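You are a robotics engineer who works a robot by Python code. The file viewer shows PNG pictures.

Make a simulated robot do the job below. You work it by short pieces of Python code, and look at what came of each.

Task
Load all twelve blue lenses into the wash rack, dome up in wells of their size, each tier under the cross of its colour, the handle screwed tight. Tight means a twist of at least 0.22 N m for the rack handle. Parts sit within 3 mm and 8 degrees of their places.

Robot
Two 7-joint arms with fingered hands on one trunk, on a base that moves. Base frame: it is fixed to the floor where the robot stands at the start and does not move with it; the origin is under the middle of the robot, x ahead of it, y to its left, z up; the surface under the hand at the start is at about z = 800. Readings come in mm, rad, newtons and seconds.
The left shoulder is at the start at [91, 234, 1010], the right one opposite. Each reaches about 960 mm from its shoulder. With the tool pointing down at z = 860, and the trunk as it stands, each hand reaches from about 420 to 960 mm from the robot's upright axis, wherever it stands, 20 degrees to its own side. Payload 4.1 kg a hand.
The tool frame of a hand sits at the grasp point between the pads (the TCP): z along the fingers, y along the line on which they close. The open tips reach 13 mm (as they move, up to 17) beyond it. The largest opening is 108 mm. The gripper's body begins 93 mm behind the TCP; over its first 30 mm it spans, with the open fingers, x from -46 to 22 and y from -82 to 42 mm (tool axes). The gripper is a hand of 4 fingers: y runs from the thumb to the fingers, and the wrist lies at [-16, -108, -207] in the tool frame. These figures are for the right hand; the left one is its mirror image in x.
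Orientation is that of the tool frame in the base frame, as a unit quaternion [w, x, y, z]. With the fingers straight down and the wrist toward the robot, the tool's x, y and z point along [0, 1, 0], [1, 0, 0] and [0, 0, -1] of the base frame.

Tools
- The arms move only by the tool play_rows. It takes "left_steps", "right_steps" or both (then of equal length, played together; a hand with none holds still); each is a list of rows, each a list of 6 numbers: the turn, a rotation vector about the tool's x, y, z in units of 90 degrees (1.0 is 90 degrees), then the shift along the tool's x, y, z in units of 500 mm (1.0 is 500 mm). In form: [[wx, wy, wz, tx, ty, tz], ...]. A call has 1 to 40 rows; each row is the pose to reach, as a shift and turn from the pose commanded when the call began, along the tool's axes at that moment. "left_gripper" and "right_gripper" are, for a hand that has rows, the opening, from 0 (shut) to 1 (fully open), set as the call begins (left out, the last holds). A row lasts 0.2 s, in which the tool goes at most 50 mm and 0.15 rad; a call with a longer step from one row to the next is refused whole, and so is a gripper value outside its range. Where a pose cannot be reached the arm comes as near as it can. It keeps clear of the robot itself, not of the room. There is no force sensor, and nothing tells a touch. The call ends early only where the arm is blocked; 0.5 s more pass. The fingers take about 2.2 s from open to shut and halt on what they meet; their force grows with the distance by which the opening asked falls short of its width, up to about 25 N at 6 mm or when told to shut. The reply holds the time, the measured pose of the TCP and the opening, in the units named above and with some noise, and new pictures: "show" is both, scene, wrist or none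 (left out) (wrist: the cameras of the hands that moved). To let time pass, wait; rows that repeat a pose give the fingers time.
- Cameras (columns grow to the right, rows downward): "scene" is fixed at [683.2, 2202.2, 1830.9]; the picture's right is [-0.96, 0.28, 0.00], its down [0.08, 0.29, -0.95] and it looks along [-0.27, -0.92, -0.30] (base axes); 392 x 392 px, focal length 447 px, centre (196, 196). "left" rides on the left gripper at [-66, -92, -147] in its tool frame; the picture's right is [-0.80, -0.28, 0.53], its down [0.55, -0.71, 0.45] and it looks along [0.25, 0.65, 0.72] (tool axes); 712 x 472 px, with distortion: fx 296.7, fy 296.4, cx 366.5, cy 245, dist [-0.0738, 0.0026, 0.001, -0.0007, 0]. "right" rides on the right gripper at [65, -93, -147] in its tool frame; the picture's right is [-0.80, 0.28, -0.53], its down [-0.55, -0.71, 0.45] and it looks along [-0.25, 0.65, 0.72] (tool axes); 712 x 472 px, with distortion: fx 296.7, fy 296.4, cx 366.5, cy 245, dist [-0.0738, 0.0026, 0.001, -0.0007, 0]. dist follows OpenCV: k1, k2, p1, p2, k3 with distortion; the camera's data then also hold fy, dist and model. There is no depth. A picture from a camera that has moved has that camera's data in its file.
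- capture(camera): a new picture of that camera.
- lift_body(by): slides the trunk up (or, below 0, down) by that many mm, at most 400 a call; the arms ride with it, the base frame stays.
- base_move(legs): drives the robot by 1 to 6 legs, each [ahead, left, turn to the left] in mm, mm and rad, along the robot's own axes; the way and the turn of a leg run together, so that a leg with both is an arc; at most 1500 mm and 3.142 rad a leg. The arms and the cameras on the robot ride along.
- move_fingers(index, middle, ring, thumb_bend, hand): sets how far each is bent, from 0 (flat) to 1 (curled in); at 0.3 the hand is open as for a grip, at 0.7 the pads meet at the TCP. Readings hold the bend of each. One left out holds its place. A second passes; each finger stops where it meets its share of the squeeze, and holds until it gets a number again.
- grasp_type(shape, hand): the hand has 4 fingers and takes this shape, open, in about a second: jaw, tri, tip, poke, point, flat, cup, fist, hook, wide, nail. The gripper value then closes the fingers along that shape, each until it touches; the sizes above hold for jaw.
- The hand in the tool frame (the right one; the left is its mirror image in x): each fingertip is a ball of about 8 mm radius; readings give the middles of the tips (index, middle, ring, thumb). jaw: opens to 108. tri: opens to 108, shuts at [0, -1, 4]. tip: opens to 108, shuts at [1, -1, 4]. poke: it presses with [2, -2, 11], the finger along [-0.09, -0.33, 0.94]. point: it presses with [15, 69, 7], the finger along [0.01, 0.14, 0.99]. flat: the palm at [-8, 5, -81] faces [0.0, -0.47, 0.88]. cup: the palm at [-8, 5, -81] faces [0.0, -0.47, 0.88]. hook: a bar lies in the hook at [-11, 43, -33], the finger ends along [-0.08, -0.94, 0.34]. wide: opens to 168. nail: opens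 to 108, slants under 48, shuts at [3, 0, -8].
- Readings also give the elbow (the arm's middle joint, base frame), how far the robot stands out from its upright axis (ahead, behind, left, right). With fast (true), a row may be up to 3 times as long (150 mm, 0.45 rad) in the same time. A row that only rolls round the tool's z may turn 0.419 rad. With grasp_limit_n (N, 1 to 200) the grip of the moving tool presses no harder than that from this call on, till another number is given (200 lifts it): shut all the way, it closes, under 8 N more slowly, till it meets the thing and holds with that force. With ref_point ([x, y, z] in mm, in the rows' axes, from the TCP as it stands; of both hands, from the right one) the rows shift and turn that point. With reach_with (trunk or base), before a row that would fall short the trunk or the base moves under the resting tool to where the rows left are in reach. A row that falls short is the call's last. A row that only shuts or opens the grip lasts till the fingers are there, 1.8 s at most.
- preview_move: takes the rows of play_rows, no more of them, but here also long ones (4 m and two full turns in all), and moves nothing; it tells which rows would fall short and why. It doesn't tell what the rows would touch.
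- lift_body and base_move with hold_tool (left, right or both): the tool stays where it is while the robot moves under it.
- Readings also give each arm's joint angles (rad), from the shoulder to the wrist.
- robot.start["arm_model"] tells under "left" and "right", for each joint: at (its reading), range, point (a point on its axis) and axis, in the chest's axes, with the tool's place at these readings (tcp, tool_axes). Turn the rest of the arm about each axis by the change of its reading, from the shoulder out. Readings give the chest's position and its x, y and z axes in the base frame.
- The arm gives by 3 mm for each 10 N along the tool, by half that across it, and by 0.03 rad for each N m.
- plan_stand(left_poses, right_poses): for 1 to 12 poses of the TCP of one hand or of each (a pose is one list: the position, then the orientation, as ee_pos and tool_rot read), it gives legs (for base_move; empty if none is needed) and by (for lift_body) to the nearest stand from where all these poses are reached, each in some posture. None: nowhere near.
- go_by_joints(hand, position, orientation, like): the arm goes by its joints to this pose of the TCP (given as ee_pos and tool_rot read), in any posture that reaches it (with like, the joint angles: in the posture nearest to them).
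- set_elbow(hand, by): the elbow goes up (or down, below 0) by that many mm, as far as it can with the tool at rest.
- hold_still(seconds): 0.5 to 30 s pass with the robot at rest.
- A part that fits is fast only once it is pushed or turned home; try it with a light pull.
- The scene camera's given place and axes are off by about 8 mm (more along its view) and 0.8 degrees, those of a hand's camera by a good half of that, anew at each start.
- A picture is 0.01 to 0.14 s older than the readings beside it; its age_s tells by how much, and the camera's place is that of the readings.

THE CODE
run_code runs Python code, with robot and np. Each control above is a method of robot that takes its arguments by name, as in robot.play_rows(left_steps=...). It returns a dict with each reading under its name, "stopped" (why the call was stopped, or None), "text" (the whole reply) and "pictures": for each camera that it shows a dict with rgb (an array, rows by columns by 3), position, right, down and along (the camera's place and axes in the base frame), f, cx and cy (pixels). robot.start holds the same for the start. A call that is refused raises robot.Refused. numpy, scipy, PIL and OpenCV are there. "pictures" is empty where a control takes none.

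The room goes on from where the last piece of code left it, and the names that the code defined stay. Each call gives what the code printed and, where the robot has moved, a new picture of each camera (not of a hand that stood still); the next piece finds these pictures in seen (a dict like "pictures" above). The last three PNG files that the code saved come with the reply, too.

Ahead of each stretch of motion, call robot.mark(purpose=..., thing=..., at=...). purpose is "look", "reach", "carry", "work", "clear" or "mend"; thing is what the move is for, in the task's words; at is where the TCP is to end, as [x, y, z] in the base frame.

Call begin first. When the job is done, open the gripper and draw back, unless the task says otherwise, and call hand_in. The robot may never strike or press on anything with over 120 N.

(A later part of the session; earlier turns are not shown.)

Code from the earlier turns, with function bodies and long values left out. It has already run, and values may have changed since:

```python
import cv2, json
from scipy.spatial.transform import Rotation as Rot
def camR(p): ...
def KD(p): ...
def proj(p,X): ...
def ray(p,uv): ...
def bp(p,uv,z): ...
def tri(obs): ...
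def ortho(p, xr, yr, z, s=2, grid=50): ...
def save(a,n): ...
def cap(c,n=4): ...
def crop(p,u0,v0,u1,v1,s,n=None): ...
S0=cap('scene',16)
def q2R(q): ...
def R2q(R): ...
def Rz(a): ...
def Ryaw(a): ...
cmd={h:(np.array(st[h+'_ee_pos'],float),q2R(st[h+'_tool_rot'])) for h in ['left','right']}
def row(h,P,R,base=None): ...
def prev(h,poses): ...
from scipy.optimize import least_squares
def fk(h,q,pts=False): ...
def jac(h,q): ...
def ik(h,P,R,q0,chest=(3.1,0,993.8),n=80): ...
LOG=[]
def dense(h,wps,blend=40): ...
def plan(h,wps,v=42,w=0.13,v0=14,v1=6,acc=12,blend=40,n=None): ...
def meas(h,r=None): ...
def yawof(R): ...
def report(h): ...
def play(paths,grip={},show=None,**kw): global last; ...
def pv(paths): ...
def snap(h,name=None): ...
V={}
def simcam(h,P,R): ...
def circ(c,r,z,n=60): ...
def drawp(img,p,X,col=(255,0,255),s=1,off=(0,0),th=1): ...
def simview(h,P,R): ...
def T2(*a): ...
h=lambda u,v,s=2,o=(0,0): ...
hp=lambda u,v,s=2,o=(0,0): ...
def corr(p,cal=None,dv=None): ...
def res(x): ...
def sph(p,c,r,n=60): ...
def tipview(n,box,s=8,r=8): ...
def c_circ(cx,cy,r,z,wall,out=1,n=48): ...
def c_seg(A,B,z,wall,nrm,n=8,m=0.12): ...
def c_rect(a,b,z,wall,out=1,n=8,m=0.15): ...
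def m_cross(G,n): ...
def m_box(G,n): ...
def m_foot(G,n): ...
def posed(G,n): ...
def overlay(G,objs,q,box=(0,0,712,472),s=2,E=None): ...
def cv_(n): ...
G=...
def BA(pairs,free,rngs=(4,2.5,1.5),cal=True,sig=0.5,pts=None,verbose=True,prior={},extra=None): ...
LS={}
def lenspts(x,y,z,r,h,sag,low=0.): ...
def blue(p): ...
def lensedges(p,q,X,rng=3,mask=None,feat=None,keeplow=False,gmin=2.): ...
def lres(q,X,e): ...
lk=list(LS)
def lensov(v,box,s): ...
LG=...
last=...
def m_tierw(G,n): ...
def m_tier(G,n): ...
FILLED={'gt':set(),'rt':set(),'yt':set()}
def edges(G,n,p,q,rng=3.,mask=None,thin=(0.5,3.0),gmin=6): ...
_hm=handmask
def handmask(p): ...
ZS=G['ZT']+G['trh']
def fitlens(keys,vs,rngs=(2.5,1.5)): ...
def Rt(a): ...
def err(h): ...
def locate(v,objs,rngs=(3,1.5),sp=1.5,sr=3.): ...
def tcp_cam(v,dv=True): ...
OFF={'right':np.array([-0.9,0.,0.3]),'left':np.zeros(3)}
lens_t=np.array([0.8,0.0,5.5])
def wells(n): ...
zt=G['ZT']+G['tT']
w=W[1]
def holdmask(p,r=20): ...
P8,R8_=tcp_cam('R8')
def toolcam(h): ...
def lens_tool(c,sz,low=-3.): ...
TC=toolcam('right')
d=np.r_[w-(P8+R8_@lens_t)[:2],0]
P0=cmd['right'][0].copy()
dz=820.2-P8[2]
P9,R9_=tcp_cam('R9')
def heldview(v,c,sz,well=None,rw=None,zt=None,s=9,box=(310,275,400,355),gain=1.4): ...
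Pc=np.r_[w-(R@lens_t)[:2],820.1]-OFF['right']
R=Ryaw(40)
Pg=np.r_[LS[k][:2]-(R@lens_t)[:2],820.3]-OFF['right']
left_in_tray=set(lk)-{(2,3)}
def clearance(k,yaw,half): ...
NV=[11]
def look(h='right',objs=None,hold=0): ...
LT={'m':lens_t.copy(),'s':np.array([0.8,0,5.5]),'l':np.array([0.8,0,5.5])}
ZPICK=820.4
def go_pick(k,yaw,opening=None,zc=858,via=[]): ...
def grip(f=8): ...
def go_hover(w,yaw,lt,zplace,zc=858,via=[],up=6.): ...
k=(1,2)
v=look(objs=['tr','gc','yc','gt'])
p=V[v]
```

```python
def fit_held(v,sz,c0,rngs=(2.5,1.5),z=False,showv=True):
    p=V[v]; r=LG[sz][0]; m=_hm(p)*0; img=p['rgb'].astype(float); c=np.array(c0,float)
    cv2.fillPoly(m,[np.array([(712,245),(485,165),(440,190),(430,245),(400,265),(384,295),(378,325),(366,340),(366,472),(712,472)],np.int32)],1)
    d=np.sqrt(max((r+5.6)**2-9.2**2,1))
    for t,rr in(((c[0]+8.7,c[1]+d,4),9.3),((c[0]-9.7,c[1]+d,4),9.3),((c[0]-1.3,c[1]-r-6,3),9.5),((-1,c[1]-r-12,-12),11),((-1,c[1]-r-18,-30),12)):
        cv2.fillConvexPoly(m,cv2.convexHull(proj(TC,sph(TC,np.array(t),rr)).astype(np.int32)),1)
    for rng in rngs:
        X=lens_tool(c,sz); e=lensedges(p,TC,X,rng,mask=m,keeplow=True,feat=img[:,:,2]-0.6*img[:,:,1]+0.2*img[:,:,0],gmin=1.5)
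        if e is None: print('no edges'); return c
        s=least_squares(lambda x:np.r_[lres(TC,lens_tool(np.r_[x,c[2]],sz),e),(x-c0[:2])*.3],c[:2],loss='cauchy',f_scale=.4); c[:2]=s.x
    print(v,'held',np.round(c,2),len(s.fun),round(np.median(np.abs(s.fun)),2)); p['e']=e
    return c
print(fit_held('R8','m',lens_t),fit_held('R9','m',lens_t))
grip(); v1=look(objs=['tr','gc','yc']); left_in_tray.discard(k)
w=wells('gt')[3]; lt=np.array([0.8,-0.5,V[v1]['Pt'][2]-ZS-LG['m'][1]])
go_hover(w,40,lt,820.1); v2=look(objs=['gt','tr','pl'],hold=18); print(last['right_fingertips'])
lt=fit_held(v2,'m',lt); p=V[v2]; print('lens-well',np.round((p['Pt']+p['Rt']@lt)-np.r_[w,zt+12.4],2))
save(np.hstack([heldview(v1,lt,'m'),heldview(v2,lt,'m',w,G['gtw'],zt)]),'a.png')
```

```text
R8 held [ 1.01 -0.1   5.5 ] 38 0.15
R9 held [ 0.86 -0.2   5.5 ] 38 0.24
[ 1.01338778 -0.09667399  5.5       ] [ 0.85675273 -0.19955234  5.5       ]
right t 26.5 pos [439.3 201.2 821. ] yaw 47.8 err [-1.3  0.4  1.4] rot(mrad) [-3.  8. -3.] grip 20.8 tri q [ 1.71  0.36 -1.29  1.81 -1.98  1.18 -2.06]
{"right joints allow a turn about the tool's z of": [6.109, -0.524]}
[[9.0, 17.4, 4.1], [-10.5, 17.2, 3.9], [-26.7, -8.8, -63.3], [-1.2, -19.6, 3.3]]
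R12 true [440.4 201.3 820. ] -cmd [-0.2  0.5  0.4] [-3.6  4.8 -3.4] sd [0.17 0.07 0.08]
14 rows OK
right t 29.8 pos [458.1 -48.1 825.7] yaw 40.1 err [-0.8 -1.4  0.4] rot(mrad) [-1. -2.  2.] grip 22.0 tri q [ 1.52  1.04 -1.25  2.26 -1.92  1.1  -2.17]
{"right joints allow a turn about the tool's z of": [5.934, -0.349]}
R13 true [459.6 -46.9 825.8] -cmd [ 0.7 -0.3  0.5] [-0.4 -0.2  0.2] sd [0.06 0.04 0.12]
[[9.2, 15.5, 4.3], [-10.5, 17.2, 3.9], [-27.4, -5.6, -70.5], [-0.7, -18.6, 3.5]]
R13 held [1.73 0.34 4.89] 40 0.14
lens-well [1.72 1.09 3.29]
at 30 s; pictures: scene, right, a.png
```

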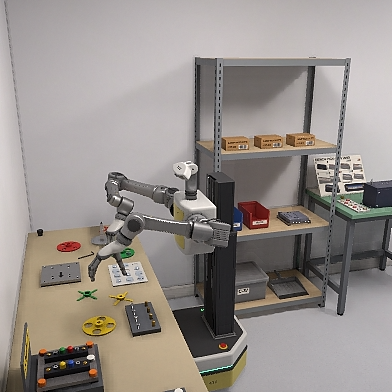

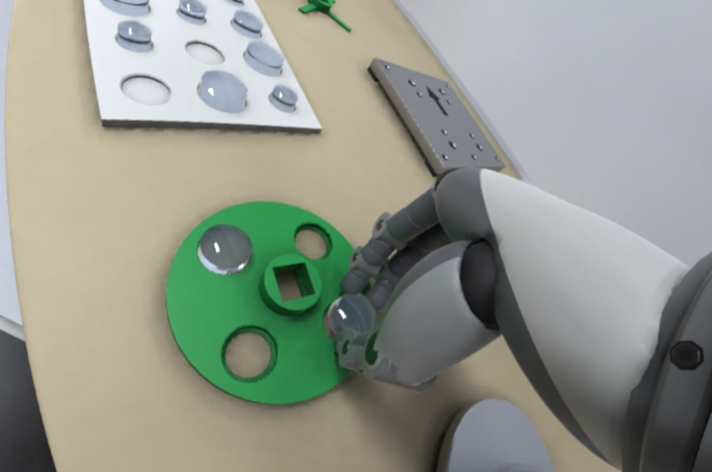

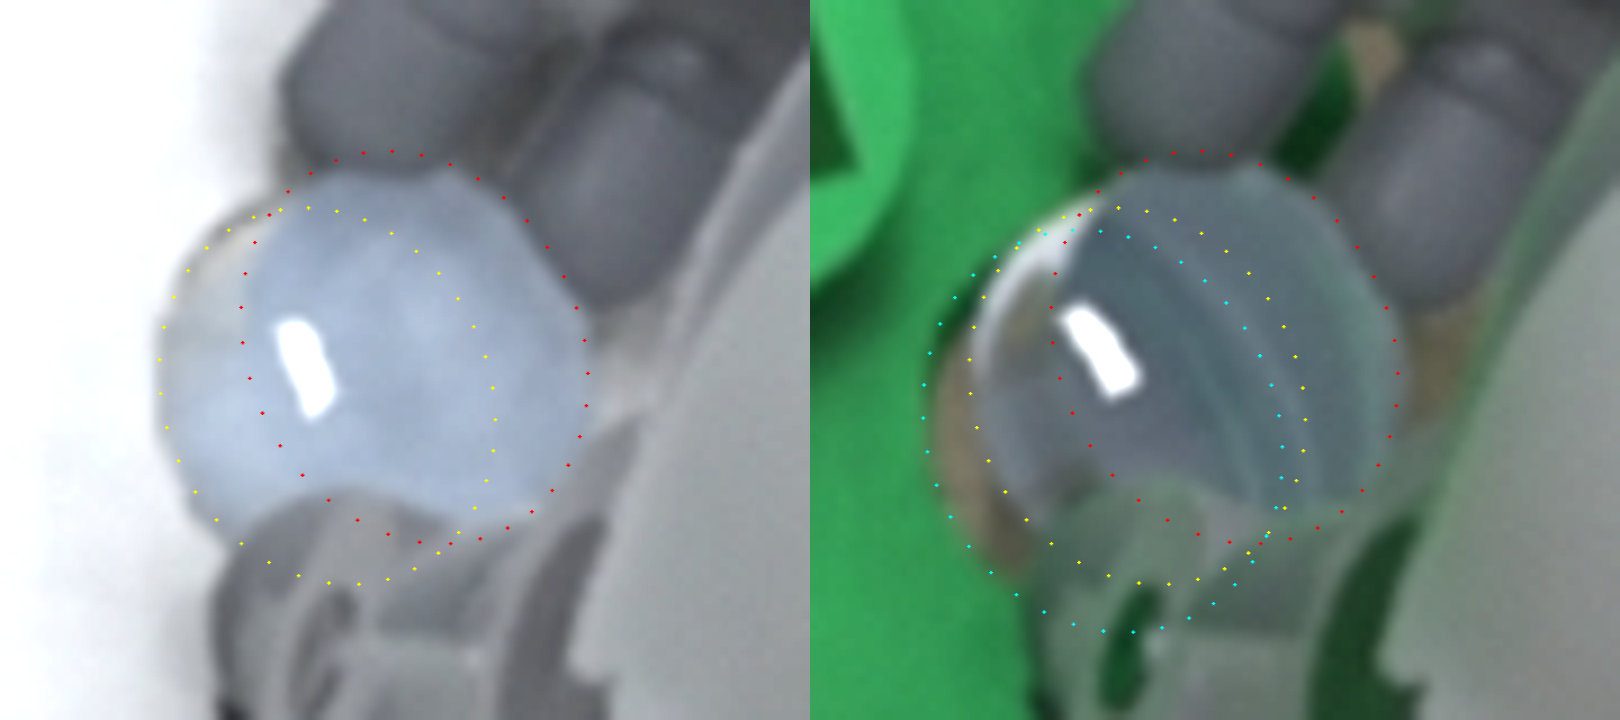

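```python
def fitobj(v,n,keys=('x','y','t'),rngs=(3,1.5),quiet=False):
    vs=[v] if isinstance(v,str) else v; ks=[n+'_'+a for a in keys]; x0=np.array([G.get(a,G['ZT'] if a.endswith('_z') else 0.) for a in ks])
    for rng in rngs:
        E=[(cv_(u),edges(G,n,V[u],cv_(u),rng)) for u in vs]; E=[e for e in E if e[1] is not None]
        def f(x):
            g=dict(G); g.update(zip(ks,x)); X=posed(g,n)[0]
            return np.concatenate([np.sum((proj(q,X[ii])-uv)*nn,1) for q,(ii,uv,nn) in E])
        s=least_squares(f,[G.get(a,b) for a,b in zip(ks,x0)],loss='cauchy',f_scale=.3); G.update(zip(ks,map(float,s.x)))
    sd=0.35*np.sqrt(np.diag(np.linalg.inv(s.jac.T@s.jac)))
    if not quiet: print(n,dict(zip(keys,np.round(s.x,2).tolist())),'moved',np.round(s.x-x0,2),'sd',np.round(sd,2),len(s.fun),round(np.median(np.abs(s.fun)),2))
def lower_in(v,w,lt,zplace):
    p=V[v]; R=cmd['right'][1]; d=np.r_[w-(p['Pt']+p['Rt']@lt)[:2],0]; P0=cmd['right'][0].copy(); dz=zplace-p['Pt'][2]; print('corr',np.round(d,2),round(dz,1))
    play({'right':[(P0+d+[0,0,dz*f],R) for f in(.08,.35,.75,1)]})
locate(v2,['tr','pl']); fitobj(v2,'gt'); V[v2]['Pt'],V[v2]['Rt']=tcp_cam(v2)
w=wells('gt')[3]; lt=np.array([1.4,0.3,4.9])
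lower_in(v2,w,lt,819.8); v3=look(objs=['gt','tr','pl'],hold=18); p=V[v3]; print('lens-well',np.round((p['Pt']+p['Rt']@lt)-np.r_[w,zt+12.4],2),last['right_fingertips'])
save(np.hstack([heldview(v,lt,'m',w,G['gtw'],zt) for v in(v2,v3)]),'a.png')
```

```text
gt {'x': 430.04, 'y': -14.03, 't': -5.29} moved [ 0.23 -0.08 -0.22] sd [0.04 0.05 0.09] 158 0.28
corr [-1.79 -0.71  0.  ] -6.6
right t 31.1 pos [458.3 -47.7 820.3] yaw 40.1 err [ 1.2 -0.3  1.6] rot(mrad) [-1. -2.  2.] grip 21.9 tri q [ 1.51  1.03 -1.25  2.26 -1.95  1.11 -2.16]
{"right joints allow a turn about the tool's z of": [5.585, -0.349]}
R14 true [458.1 -47.4 819.8] -cmd [ 1.  -0.   1.1] [-0.1 -0.6  1.3] sd [0.06 0.05 0.13]
lens-well [ 0.34  0.51 -2.68] [[9.2, 15.5, 4.3], [-10.5, 17.2, 3.9], [-27.4, -5.6, -70.5], [-0.7, -18.6, 3.5]]
at 31 s; pictures: scene, right, a.png
```

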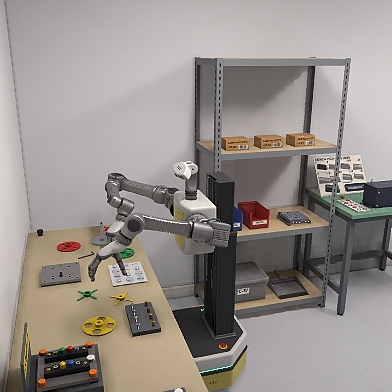

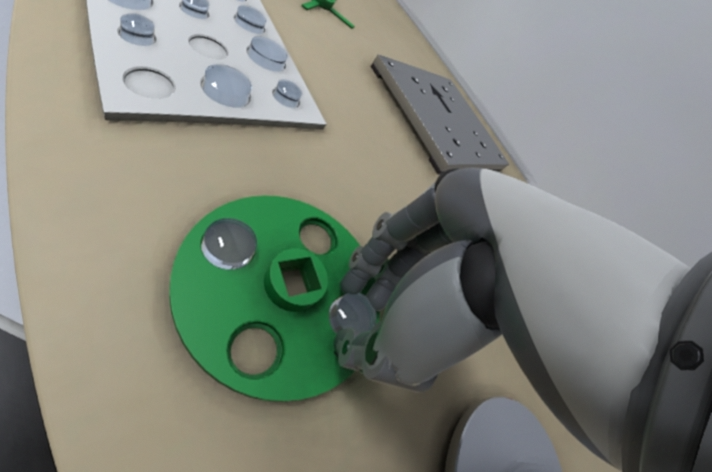

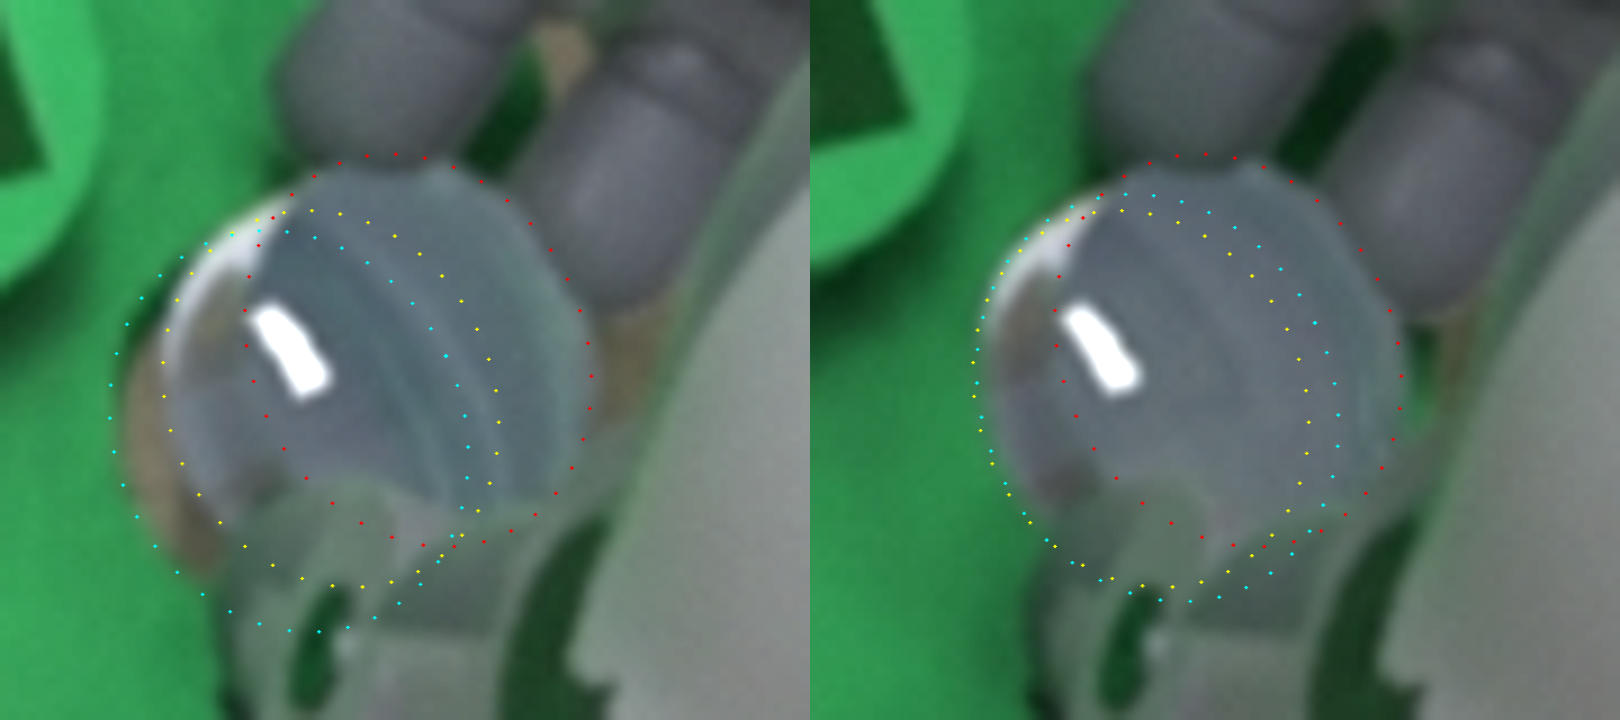

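```python
def release(o,thing='blue lens'):
    robot.mark(purpose='clear',thing=thing,at=list(np.round(cmd['right'][0]+[0,0,30],1)))
    play({'right':[cmd['right']]},grip={'right':o})
release(0.31); FILLED['gt'].add(3); print(last['right_fingertips']); v4=look()
OFF['right']=np.array([0.,0.,0.7]); ZPICK=820.2
for k in((0,1),(2,0)):
    print(k,[(y,round(clearance(k,y,17),1),round(ik('right',(*LS[k][:2],820),Ryaw(y),last['right_joint angles'])[2],2)) for y in range(-40,70,10)])
save(crop(V[v4],290,240,440,400,5)*1.3,'a.png')
```

```text
right t 32.6 pos [458.2 -47.6 820.1] yaw 40.1 err [ 1.1 -0.2  1.4] rot(mrad) [-1. -2.  2.] grip 35.5 tri q [ 1.51  1.03 -1.25  2.26 -1.95  1.11 -2.16]
{"right joints allow a turn about the tool's z of": [5.585, -0.349]}
[[10.1, 21.8, 3.8], [-9.4, 22.9, 4.1], [-27.4, -5.6, -70.5], [-2.9, -25.7, 2.7]]
(0, 1) [(-40, np.float64(6.0), np.float64(0.27)), (-30, np.float64(10.8), np.float64(0.32)), (-20, np.float64(8.1), np.float64(0.37)), (-10, np.float64(6.2), np.float64(0.42)), (0, np.float64(6.0), np.float64(0.47)), (10, np.float64(7.5), np.float64(0.52)), (20, np.float64(10.5), np.float64(0.57)), (30, np.float64(14.4), np.float64(0.61)), (40, np.float64(12.6), np.float64(0.64)), (50, np.float64(8.8), np.float64(0.67)), (60, np.float64(4.9), np.float64(0.49))]
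(2, 0) [(-40, np.float64(2.8), np.float64(0.12)), (-30, np.float64(0.2), np.float64(0.17)), (-20, np.float64(-0.9), np.float64(0.21)), (-10, np.float64(-0.1), np.float64(0.26)), (0, np.float64(1.1), np.float64(0.3)), (10, np.float64(-1.5), np.float64(0.35)), (20, np.float64(-2.2), np.float64(0.39)), (30, np.float64(-1.0), np.float64(0.43)), (40, np.float64(2.0), np.float64(0.47)), (50, np.float64(6.1), np.float64(0.5)), (60, np.float64(4.9), np.float64(0.53))]
at 33 s; pictures: scene, right, a.png
```

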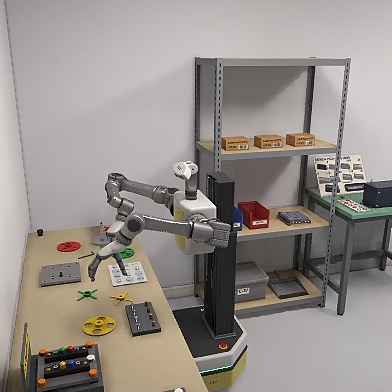

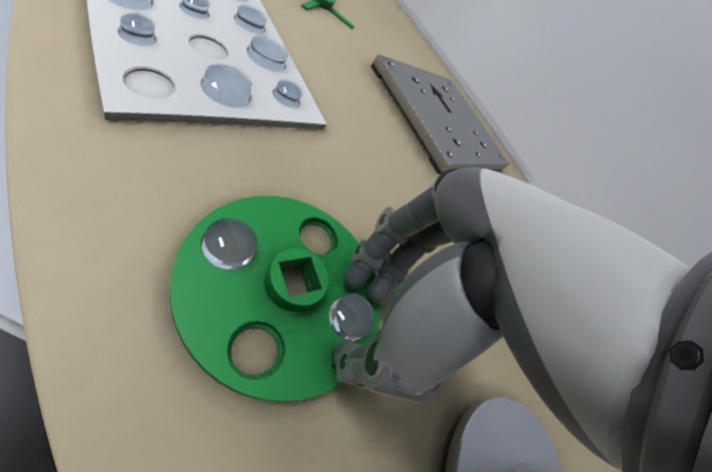

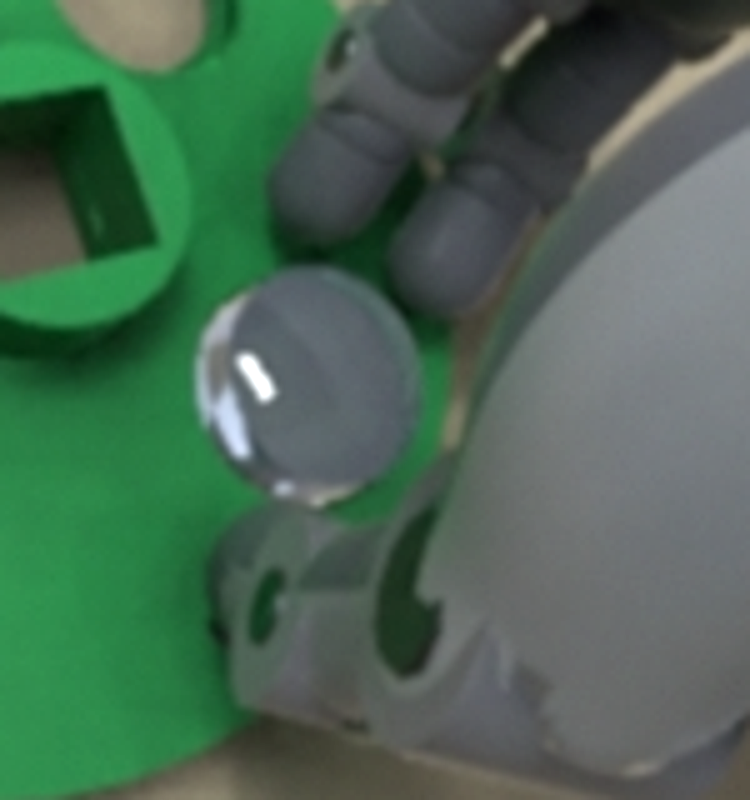

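```python
def pick(k,yaw,opening,via=[],zc=858):
    sz=LS[k][2]; go_pick(k,yaw,opening,zc,via); v=look(objs=['tr','gc','yc']); p=V[v]
    c=(np.r_[LS[k][:2],ZS+LG[sz][1]]-p['Pt'])@p['Rt']; print('lens in tool',np.round(c,1),last['right_fingertips'])
    assert np.linalg.norm(c[:2]-LT[sz][:2])<2.6 and c[2]<6.4, 'check'
    grip(); v1=look(objs=['tr','gc','yc']); left_in_tray.discard(k)
    return v,v1,np.r_[LT[sz][:2],V[v1]['Pt'][2]-ZS-LG[sz][1]]
def hover(n,i,yaw,sz,lt,objs,zt,via=[],zc=858,fitz=False):
    w=wells(n)[i]; go_hover(w,yaw,lt,zt+15,zc,via); v=look(objs=objs,hold=LG[sz][0]+4.5)
    fitobj(v,n); w=wells(n)[i]; lt=fit_held(v,sz,lt); p=V[v]
    print('lens-well',np.round((p['Pt']+p['Rt']@lt)-np.r_[w,zt+12.4],2),last['right_fingertips'])
    return v,w,lt
LT['m']=np.array([1.0,0.1,5.2])
v0,v1,lt=pick((2,0),52,0.35)
v2,w,lt=hover('gt',0,-22,'m',lt,['gt','tr','pl','rt'],zt)
save(np.hstack([heldview(v1,lt,'m'),heldview(v2,lt,'m',w,G['gtw'],zt)]),'a.png')
```

```text
16 rows OK
right t 36.2 pos [386.9 304.7 820.4] yaw 51.8 err [-0.2  0.5  0.9] rot(mrad) [ 3.  1. -3.] grip 39.2 tri q [ 1.81  0.1  -1.28  1.61 -1.98  1.16 -2.04]
{"right joints allow a turn about the tool's z of": [1.047, -0.524]}
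R16 true [386.2 304.5 820.9] -cmd [-0.9  0.3  1.4] [ 3.2  2.4 -2.8] sd [0.23 0.2  0.46]
lens in tool [0.1 0.4 5.8] [[8.8, 25.8, 3.7], [-10.1, 27.1, 4.2], [-27.1, -8.1, -60.2], [-2.0, -26.4, 2.2]]
right t 37.5 pos [387.  304.7 820.8] yaw 51.8 err [-0.1  0.5  1.3] rot(mrad) [ 3.  1. -3.] grip 24.5 tri q [ 1.81  0.1  -1.28  1.61 -1.98  1.16 -2.04]
{"right joints allow a turn about the tool's z of": [1.047, -0.524]}
[[8.9, 17.9, 4.2], [-9.6, 18.0, 3.8], [-27.5, -7.1, -60.4], [-0.8, -21.5, 2.4]]
R17 true [386.4 304.5 821.3] -cmd [-0.7  0.3  1.8] [ 2.9  2.3 -3.3] sd [0.22 0.2  0.46]
19 rows OK
right t 41.8 pos [461.8  11.  826.7] yaw -21.8 err [-0.4 -1.2  1.2] rot(mrad) [-2.  3.  4.] grip 0.0 tri q [ 1.87  0.56 -1.48  2.04 -1.83  1.69 -0.9 ]
{"right joints allow a turn about the tool's z of": [4.538, -1.571]}
R18 true [460.6  11.1 826.3] -cmd [-1.5 -1.1  0.8] [-1.1  4.6  3.1] sd [0.07 0.11 0.09]
gt {'x': 429.94, 'y': -13.75, 't': -4.78} moved [-0.1   0.28  0.51] sd [0.11 0.07 0.21] 58 0.3
R18 held [ 3.11 -0.39  6.24] 22 0.21
lens-well [-0.9   0.46  2.49] [[9.5, 5.1, 4.6], [-10.5, 1.9, 2.9], [-26.9, -3.8, -70.1], [2.2, -4.7, 2.3]]
at 42 s; pictures: scene, right, a.png
```

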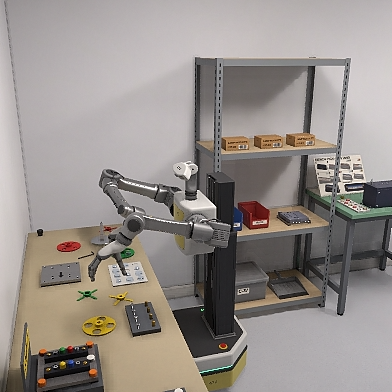

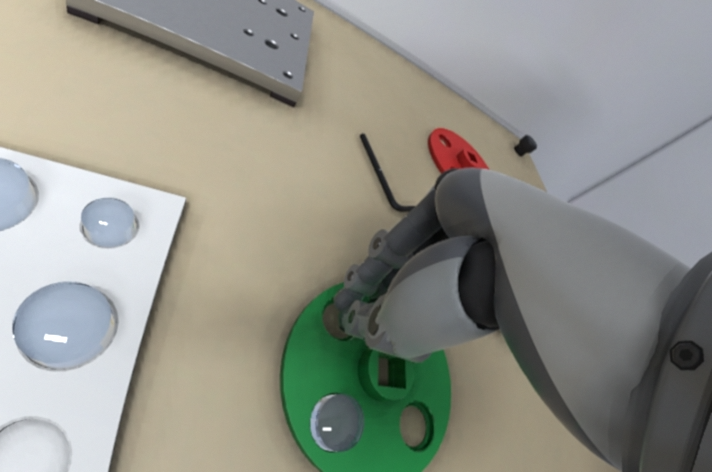

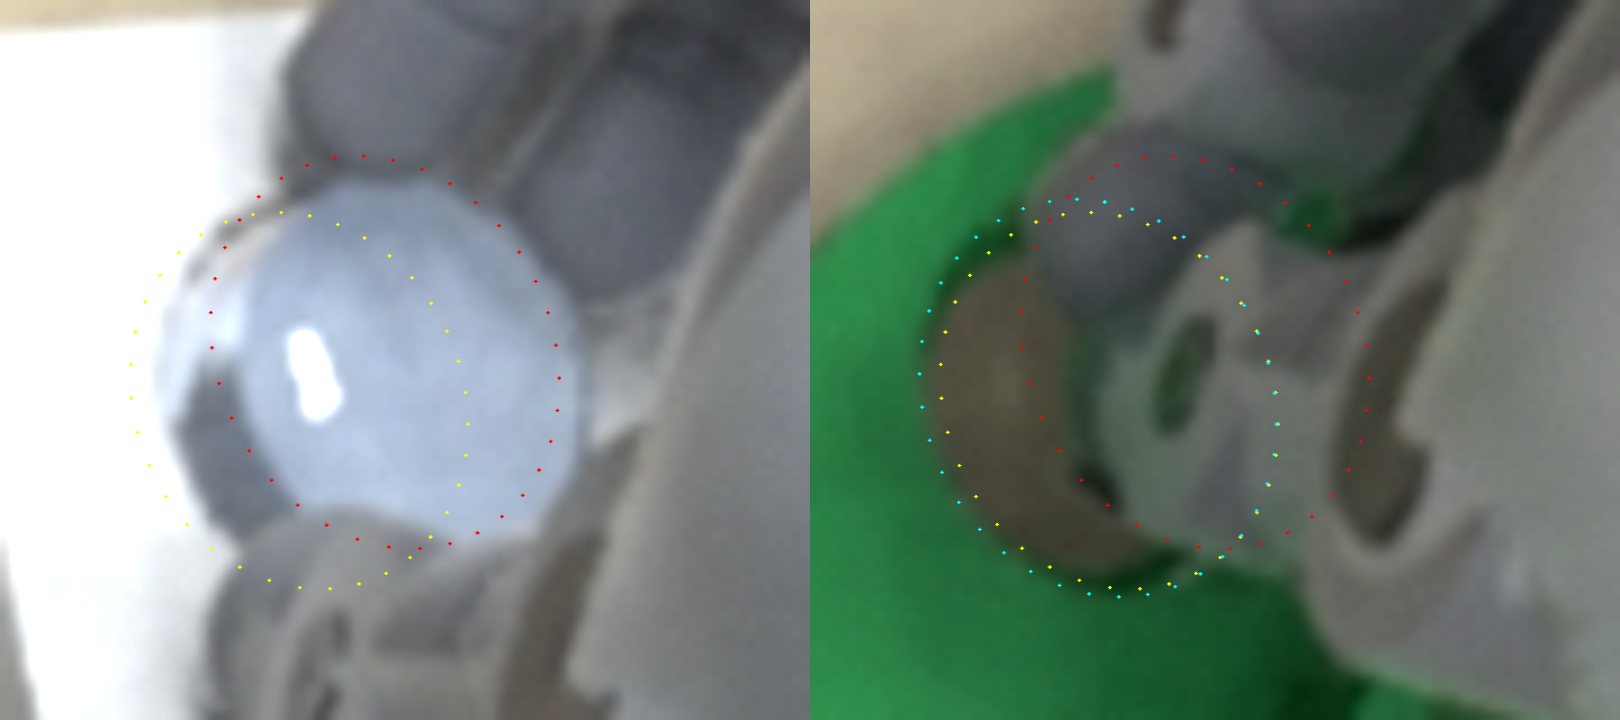

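```python
S1=robot.capture(camera='scene')['pictures']['scene']
save(np.hstack([crop(S0,95,245,165,310,12),crop(S1,95,245,165,310,12)]),'a.png')
save(np.hstack([crop(V[v0],270,230,440,400,5),crop(V[v1],270,230,440,400,5)]),'b.png')
snap('left','Lx'); crop(V['Lx'],400,200,712,472,3,'c.png');
```

```text
at 45 s; pictures: a.png, b.png, c.png
```

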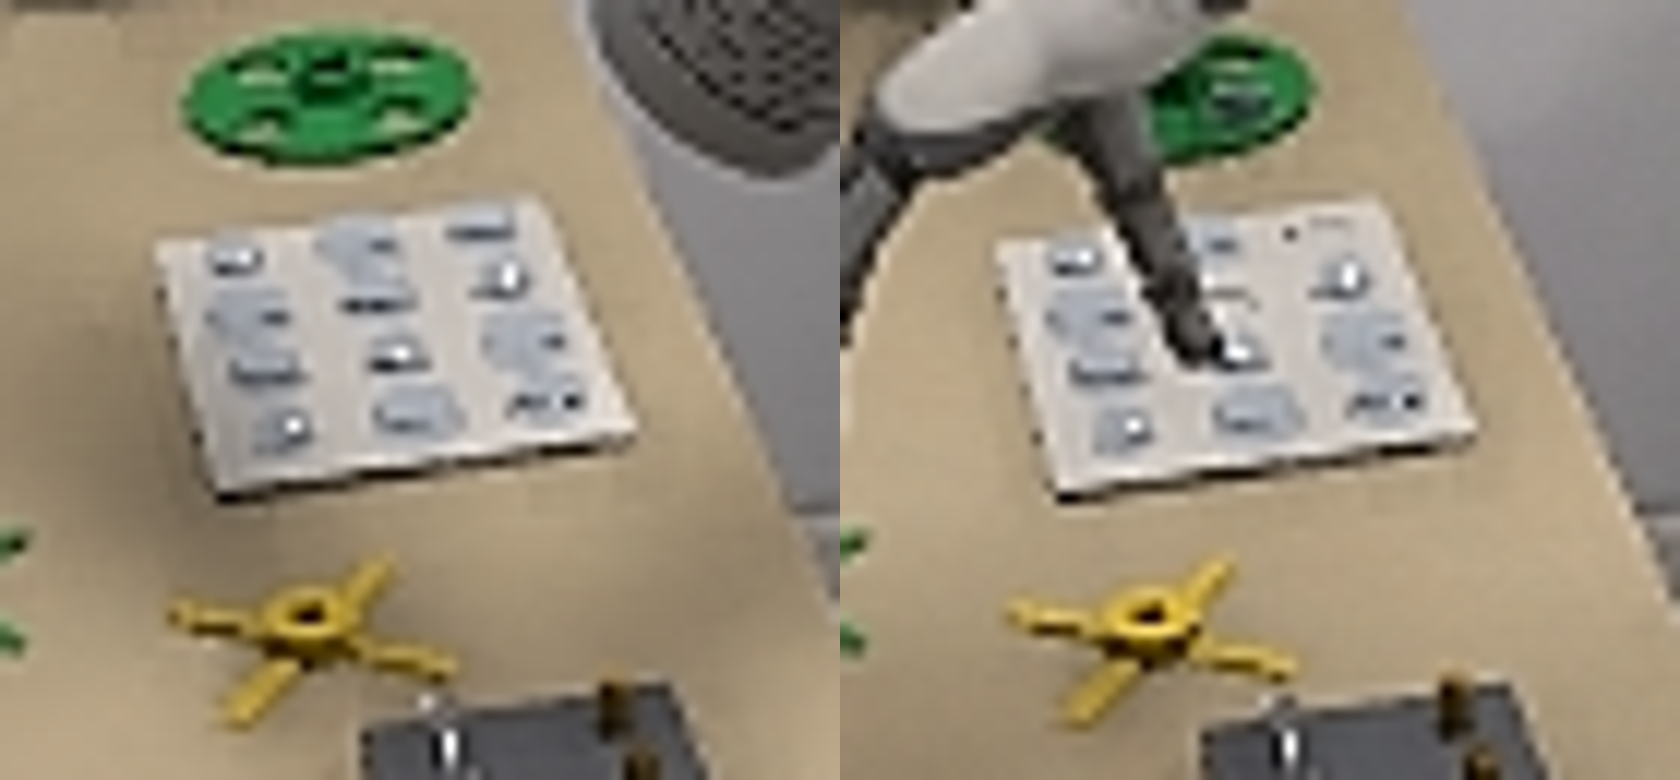

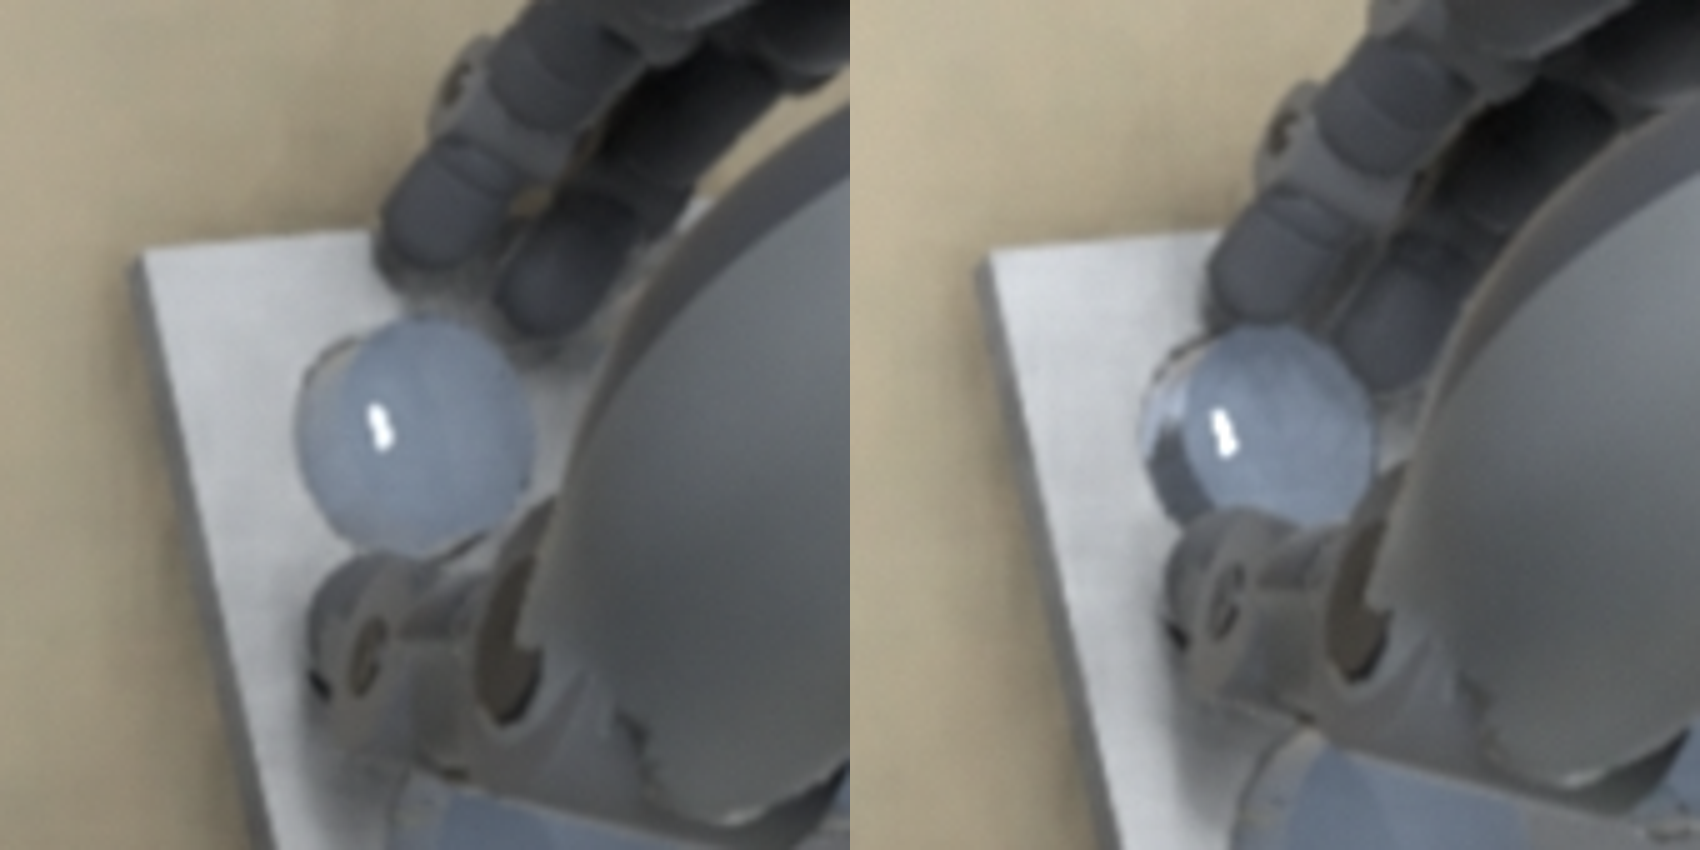

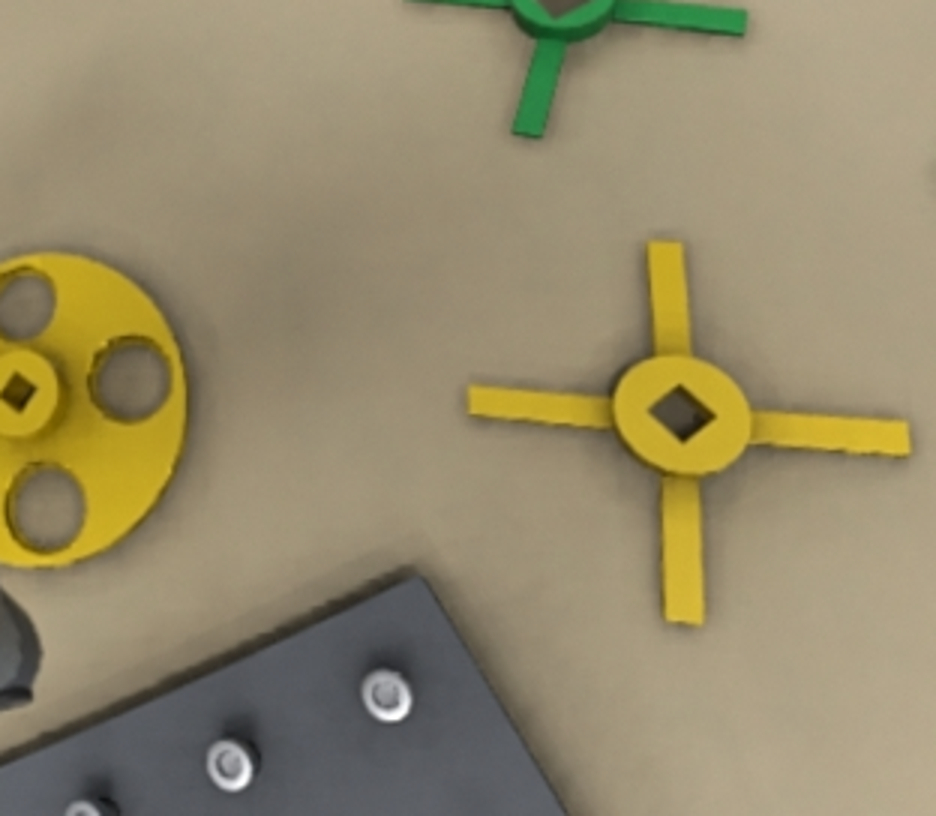

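```python
def tipview2(n,box,s=8,r=8,gain=1.6):
    p=V[n]; T=toolcam(p['hand']); img=np.clip(crop(p,*box,s)*gain,0,255).astype(np.uint8)
    for t in p['tips']: 
        for u in (proj(T,sph(T,t,r,40))-box[:2]+.5)*s-.5: cv2.circle(img,tuple(np.round(u*16).astype(int)),18,(255,0,0),-1,cv2.LINE_AA,4)
    return img
save(np.hstack([tipview2('R0',(350,210,430,280),7),tipview2('R1',(345,230,425,300),7),tipview2('R4',(330,240,410,310),7)]),'a.png')
save(np.hstack([tipview2('R0',(300,385,380,455),7),tipview2('R1',(315,325,395,395),7),tipview2('R4',(315,325,395,395),7)]),'b.png')
save(np.hstack([tipview2('R18',(315,275,395,355),7),tipview2('R10',(325,245,405,325),7),tipview2('R10',(315,320,395,400),7)]),'c.png')
```

```text
at 45 s; pictures: a.png, b.png, c.png
```

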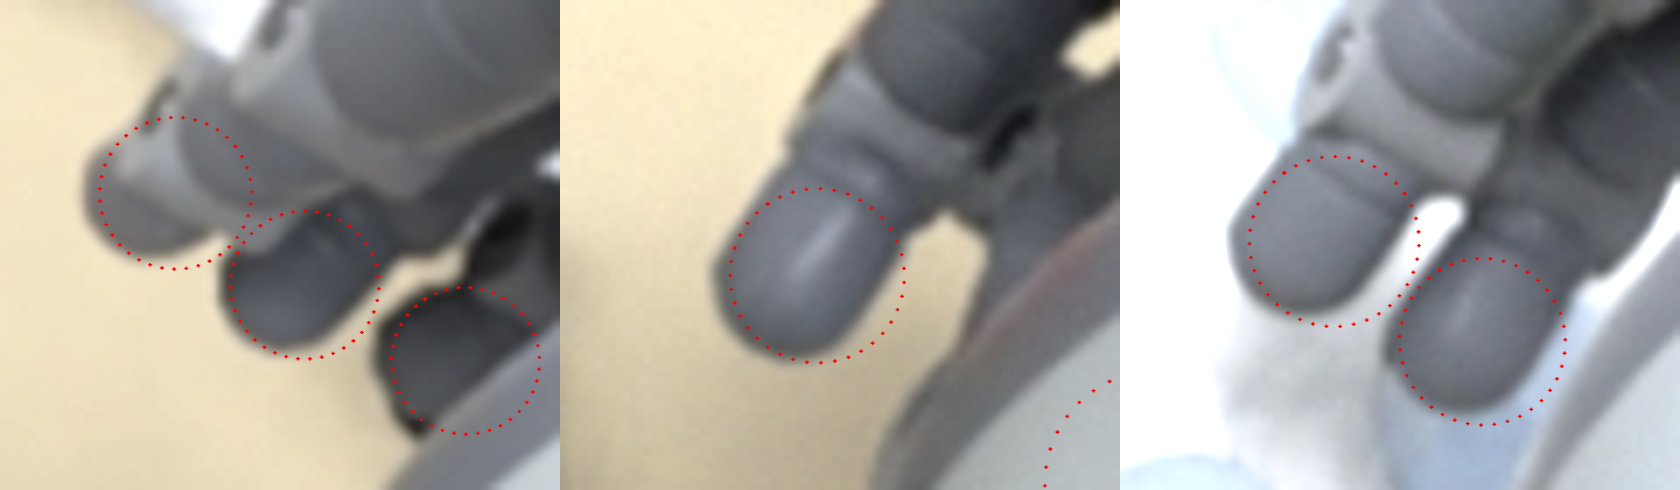

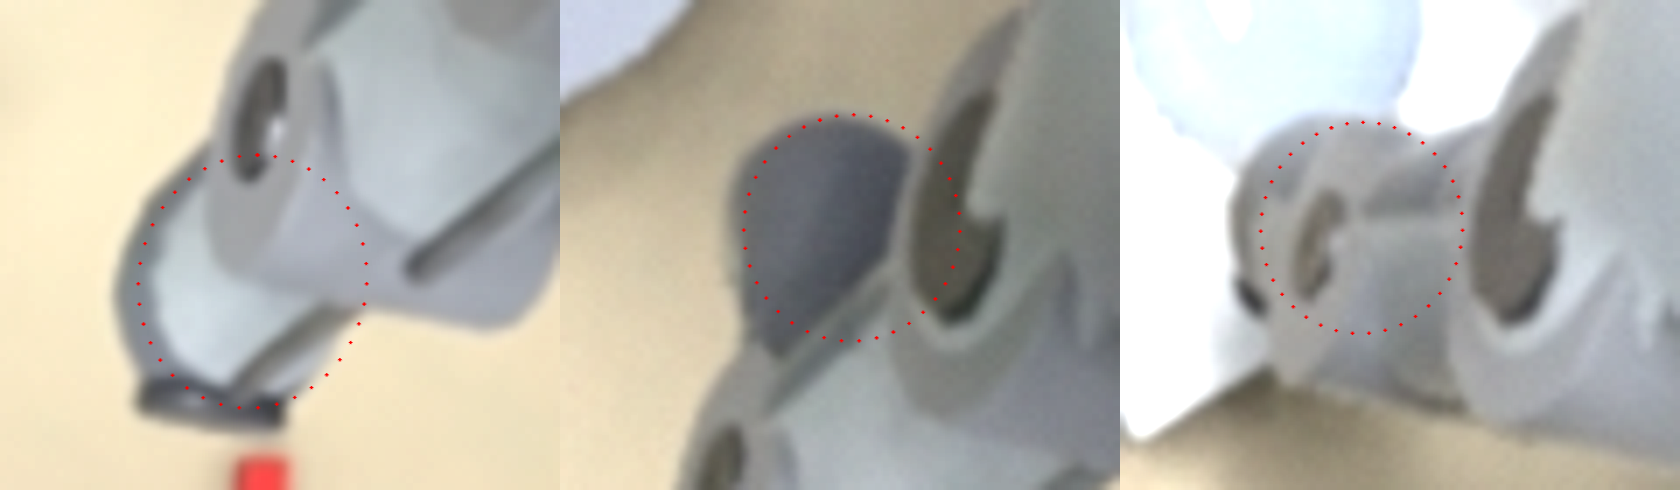

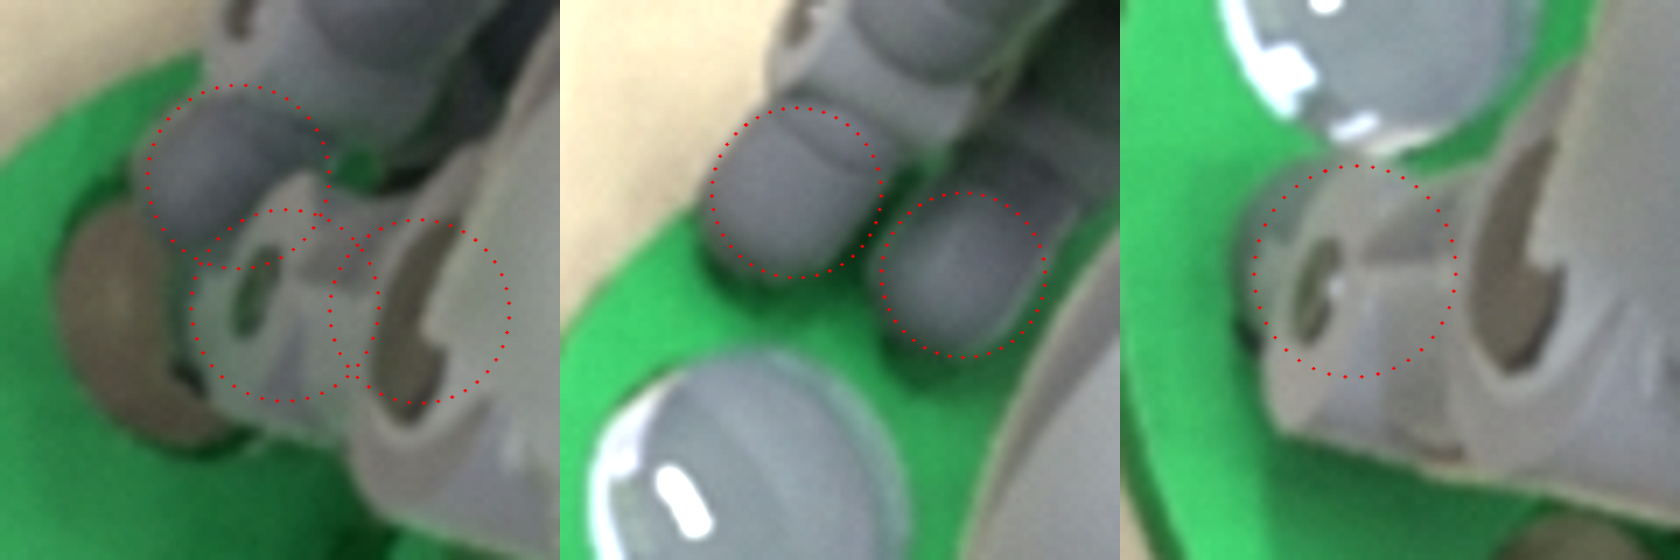

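```python
for v in ['R5','R6','R7','R8','R9','R10','R11','R12','R13','R14','R15','R16','R17','R18']:
    p=V[v]; print(v,'cmd',np.round(p['cmd'][0][2],1),'cam',np.round(tcp_cam(v,False)[0]-p['cmd'][0],1),'vis',np.round(tcp_cam(v)[0]-p['cmd'][0],1),'ee',np.round(p['P']-p['cmd'][0],1),p['tips'][[0,1,3]].tolist())
save(np.hstack([np.clip(crop(V[v],320,265,400,385,7)*1.5,0,255) for v in('R6','R12','R17')]),'a.png')
save(overlay(G,['tr','gc','yc'],cv_('R17')),'b.png')
print([ (r['time_s'],r['right_bend'],r['right_grip_width']) for r in LOG[-16:]])
```

```text
R5 cmd 816.7 cam [-1.6 -0.6  3.1] vis [-0.9 -0.   3.8] ee [-1.4 -1.8  3.5] [[8.7, 25.9, 3.8], [-9.4, 25.7, 4.2], [-2.3, -25.9, 2.7]]
R6 cmd 819.7 cam [-1.1  0.7  0.1] vis [-1.  -0.3  0.9] ee [-2.9 -0.9  1.8] [[9.2, 17.5, 5.0], [-9.1, 18.5, 4.5], [-1.1, -20.3, 3.1]]
R7 cmd 849.7 cam [-0.1  0.3  1.5] vis [-0.4  0.2  1.1] ee [-0.9  0.3  1.6] [[9.6, 15.5, 3.6], [-9.3, 17.6, 3.6], [-1.0, -19.6, 3.5]]
R8 cmd 825.7 cam [-1.7 -2.5 -1. ] vis [-1.6 -1.4 -0.5] ee [-2.6 -3.  -0.2] [[8.5, 16.2, 4.0], [-9.0, 16.7, 4.9], [-1.0, -19.6, 3.5]]
R9 cmd 820.7 cam [-1.2 -1.2  0.3] vis [-1.1 -0.2  0.7] ee [-2.7 -1.5  0.5] [[8.5, 16.2, 4.0], [-9.0, 16.7, 4.9], [-1.0, -19.6, 3.5]]
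R10 cmd 819.3 cam [-1.   0.1 -0. ] vis [-1.   0.1 -0. ] ee [-0.7 -0.1  0.3] [[10.3, 26.6, 4.0], [-9.0, 29.3, 4.2], [-2.2, -27.9, 3.4]]
R11 cmd 819.6 cam [ 0.6 -0.6  0.2] vis [0.2 0.6 0.7] ee [-1.1  0.5  1.6] [[10.3, 26.6, 4.0], [-10.8, 26.4, 3.8], [-2.2, -27.9, 3.4]]
R12 cmd 819.6 cam [ 0.5 -0.7  0.1] vis [-0.2  0.5  0.4] ee [-1.3  0.4  1.4] [[9.0, 17.4, 4.1], [-10.5, 17.2, 3.9], [-1.2, -19.6, 3.3]]
R13 cmd 825.3 cam [ 0.8 -0.8  0.3] vis [ 0.7 -0.5  1.1] ee [-0.8 -1.4  0.4] [[9.2, 15.5, 4.3], [-10.5, 17.2, 3.9], [-0.7, -18.6, 3.5]]
R14 cmd 818.7 cam [0.  0.2 1.6] vis [ 1.  -0.   1.1] ee [ 1.2 -0.3  1.6] [[9.2, 15.5, 4.3], [-10.5, 17.2, 3.9], [-0.7, -18.6, 3.5]]
R15 cmd 818.7 cam [0.  0.3 1.4] vis [0.  0.3 1.4] ee [ 1.1 -0.2  1.4] [[10.1, 21.8, 3.8], [-9.4, 22.9, 4.1], [-2.9, -25.7, 2.7]]
R16 cmd 819.5 cam [-0.5 -0.9  1.3] vis [-0.9  0.3  1.4] ee [-0.2  0.5  0.9] [[8.8, 25.8, 3.7], [-10.1, 27.1, 4.2], [-2.0, -26.4, 2.2]]
R17 cmd 819.5 cam [-0.4 -1.   1.6] vis [-0.7  0.3  1.8] ee [-0.1  0.5  1.3] [[8.9, 17.9, 4.2], [-9.6, 18.0, 3.8], [-0.8, -21.5, 2.4]]
R18 cmd 825.5 cam [-0.5  0.2 -0.1] vis [-1.5 -1.1  0.8] ee [-0.4 -1.2  1.2] [[9.5, 5.1, 4.6], [-10.5, 1.9, 2.9], [2.2, -4.7, 2.3]]
[(12.9, [0.57, 0.57, 0.95, 0.57], 35.7), (13.5, [0.57, 0.57, 0.95, 0.55], 38.4), (14.8, [0.63, 0.62, 0.96, 0.62], 20.4), (16.1, [0.63, 0.63, 1.0, 0.62], 19.2), (18.4, [0.64, 0.63, 1.0, 0.62], 20.1), (19.7, [0.64, 0.63, 1.0, 0.62], 20.1), (20.4, [0.64, 0.63, 1.0, 0.62], 20.1), (22.1, [0.56, 0.54, 0.95, 0.56], 38.8), (25.0, [0.56, 0.57, 0.95, 0.56], 37.3), (26.5, [0.63, 0.63, 0.98, 0.61], 20.8), (29.8, [0.64, 0.63, 1.0, 0.61], 22.0), (31.1, [0.64, 0.63, 1.0, 0.61], 21.9), (32.6, [0.59, 0.59, 1.0, 0.55], 35.5), (36.2, [0.56, 0.56, 0.95, 0.55], 39.2), (37.5, [0.64, 0.63, 0.95, 0.6], 24.5), (41.8, [0.7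, 0.71, 1.0, 0.7], 0.0)]
at 45 s; pictures: a.png, b.png
```

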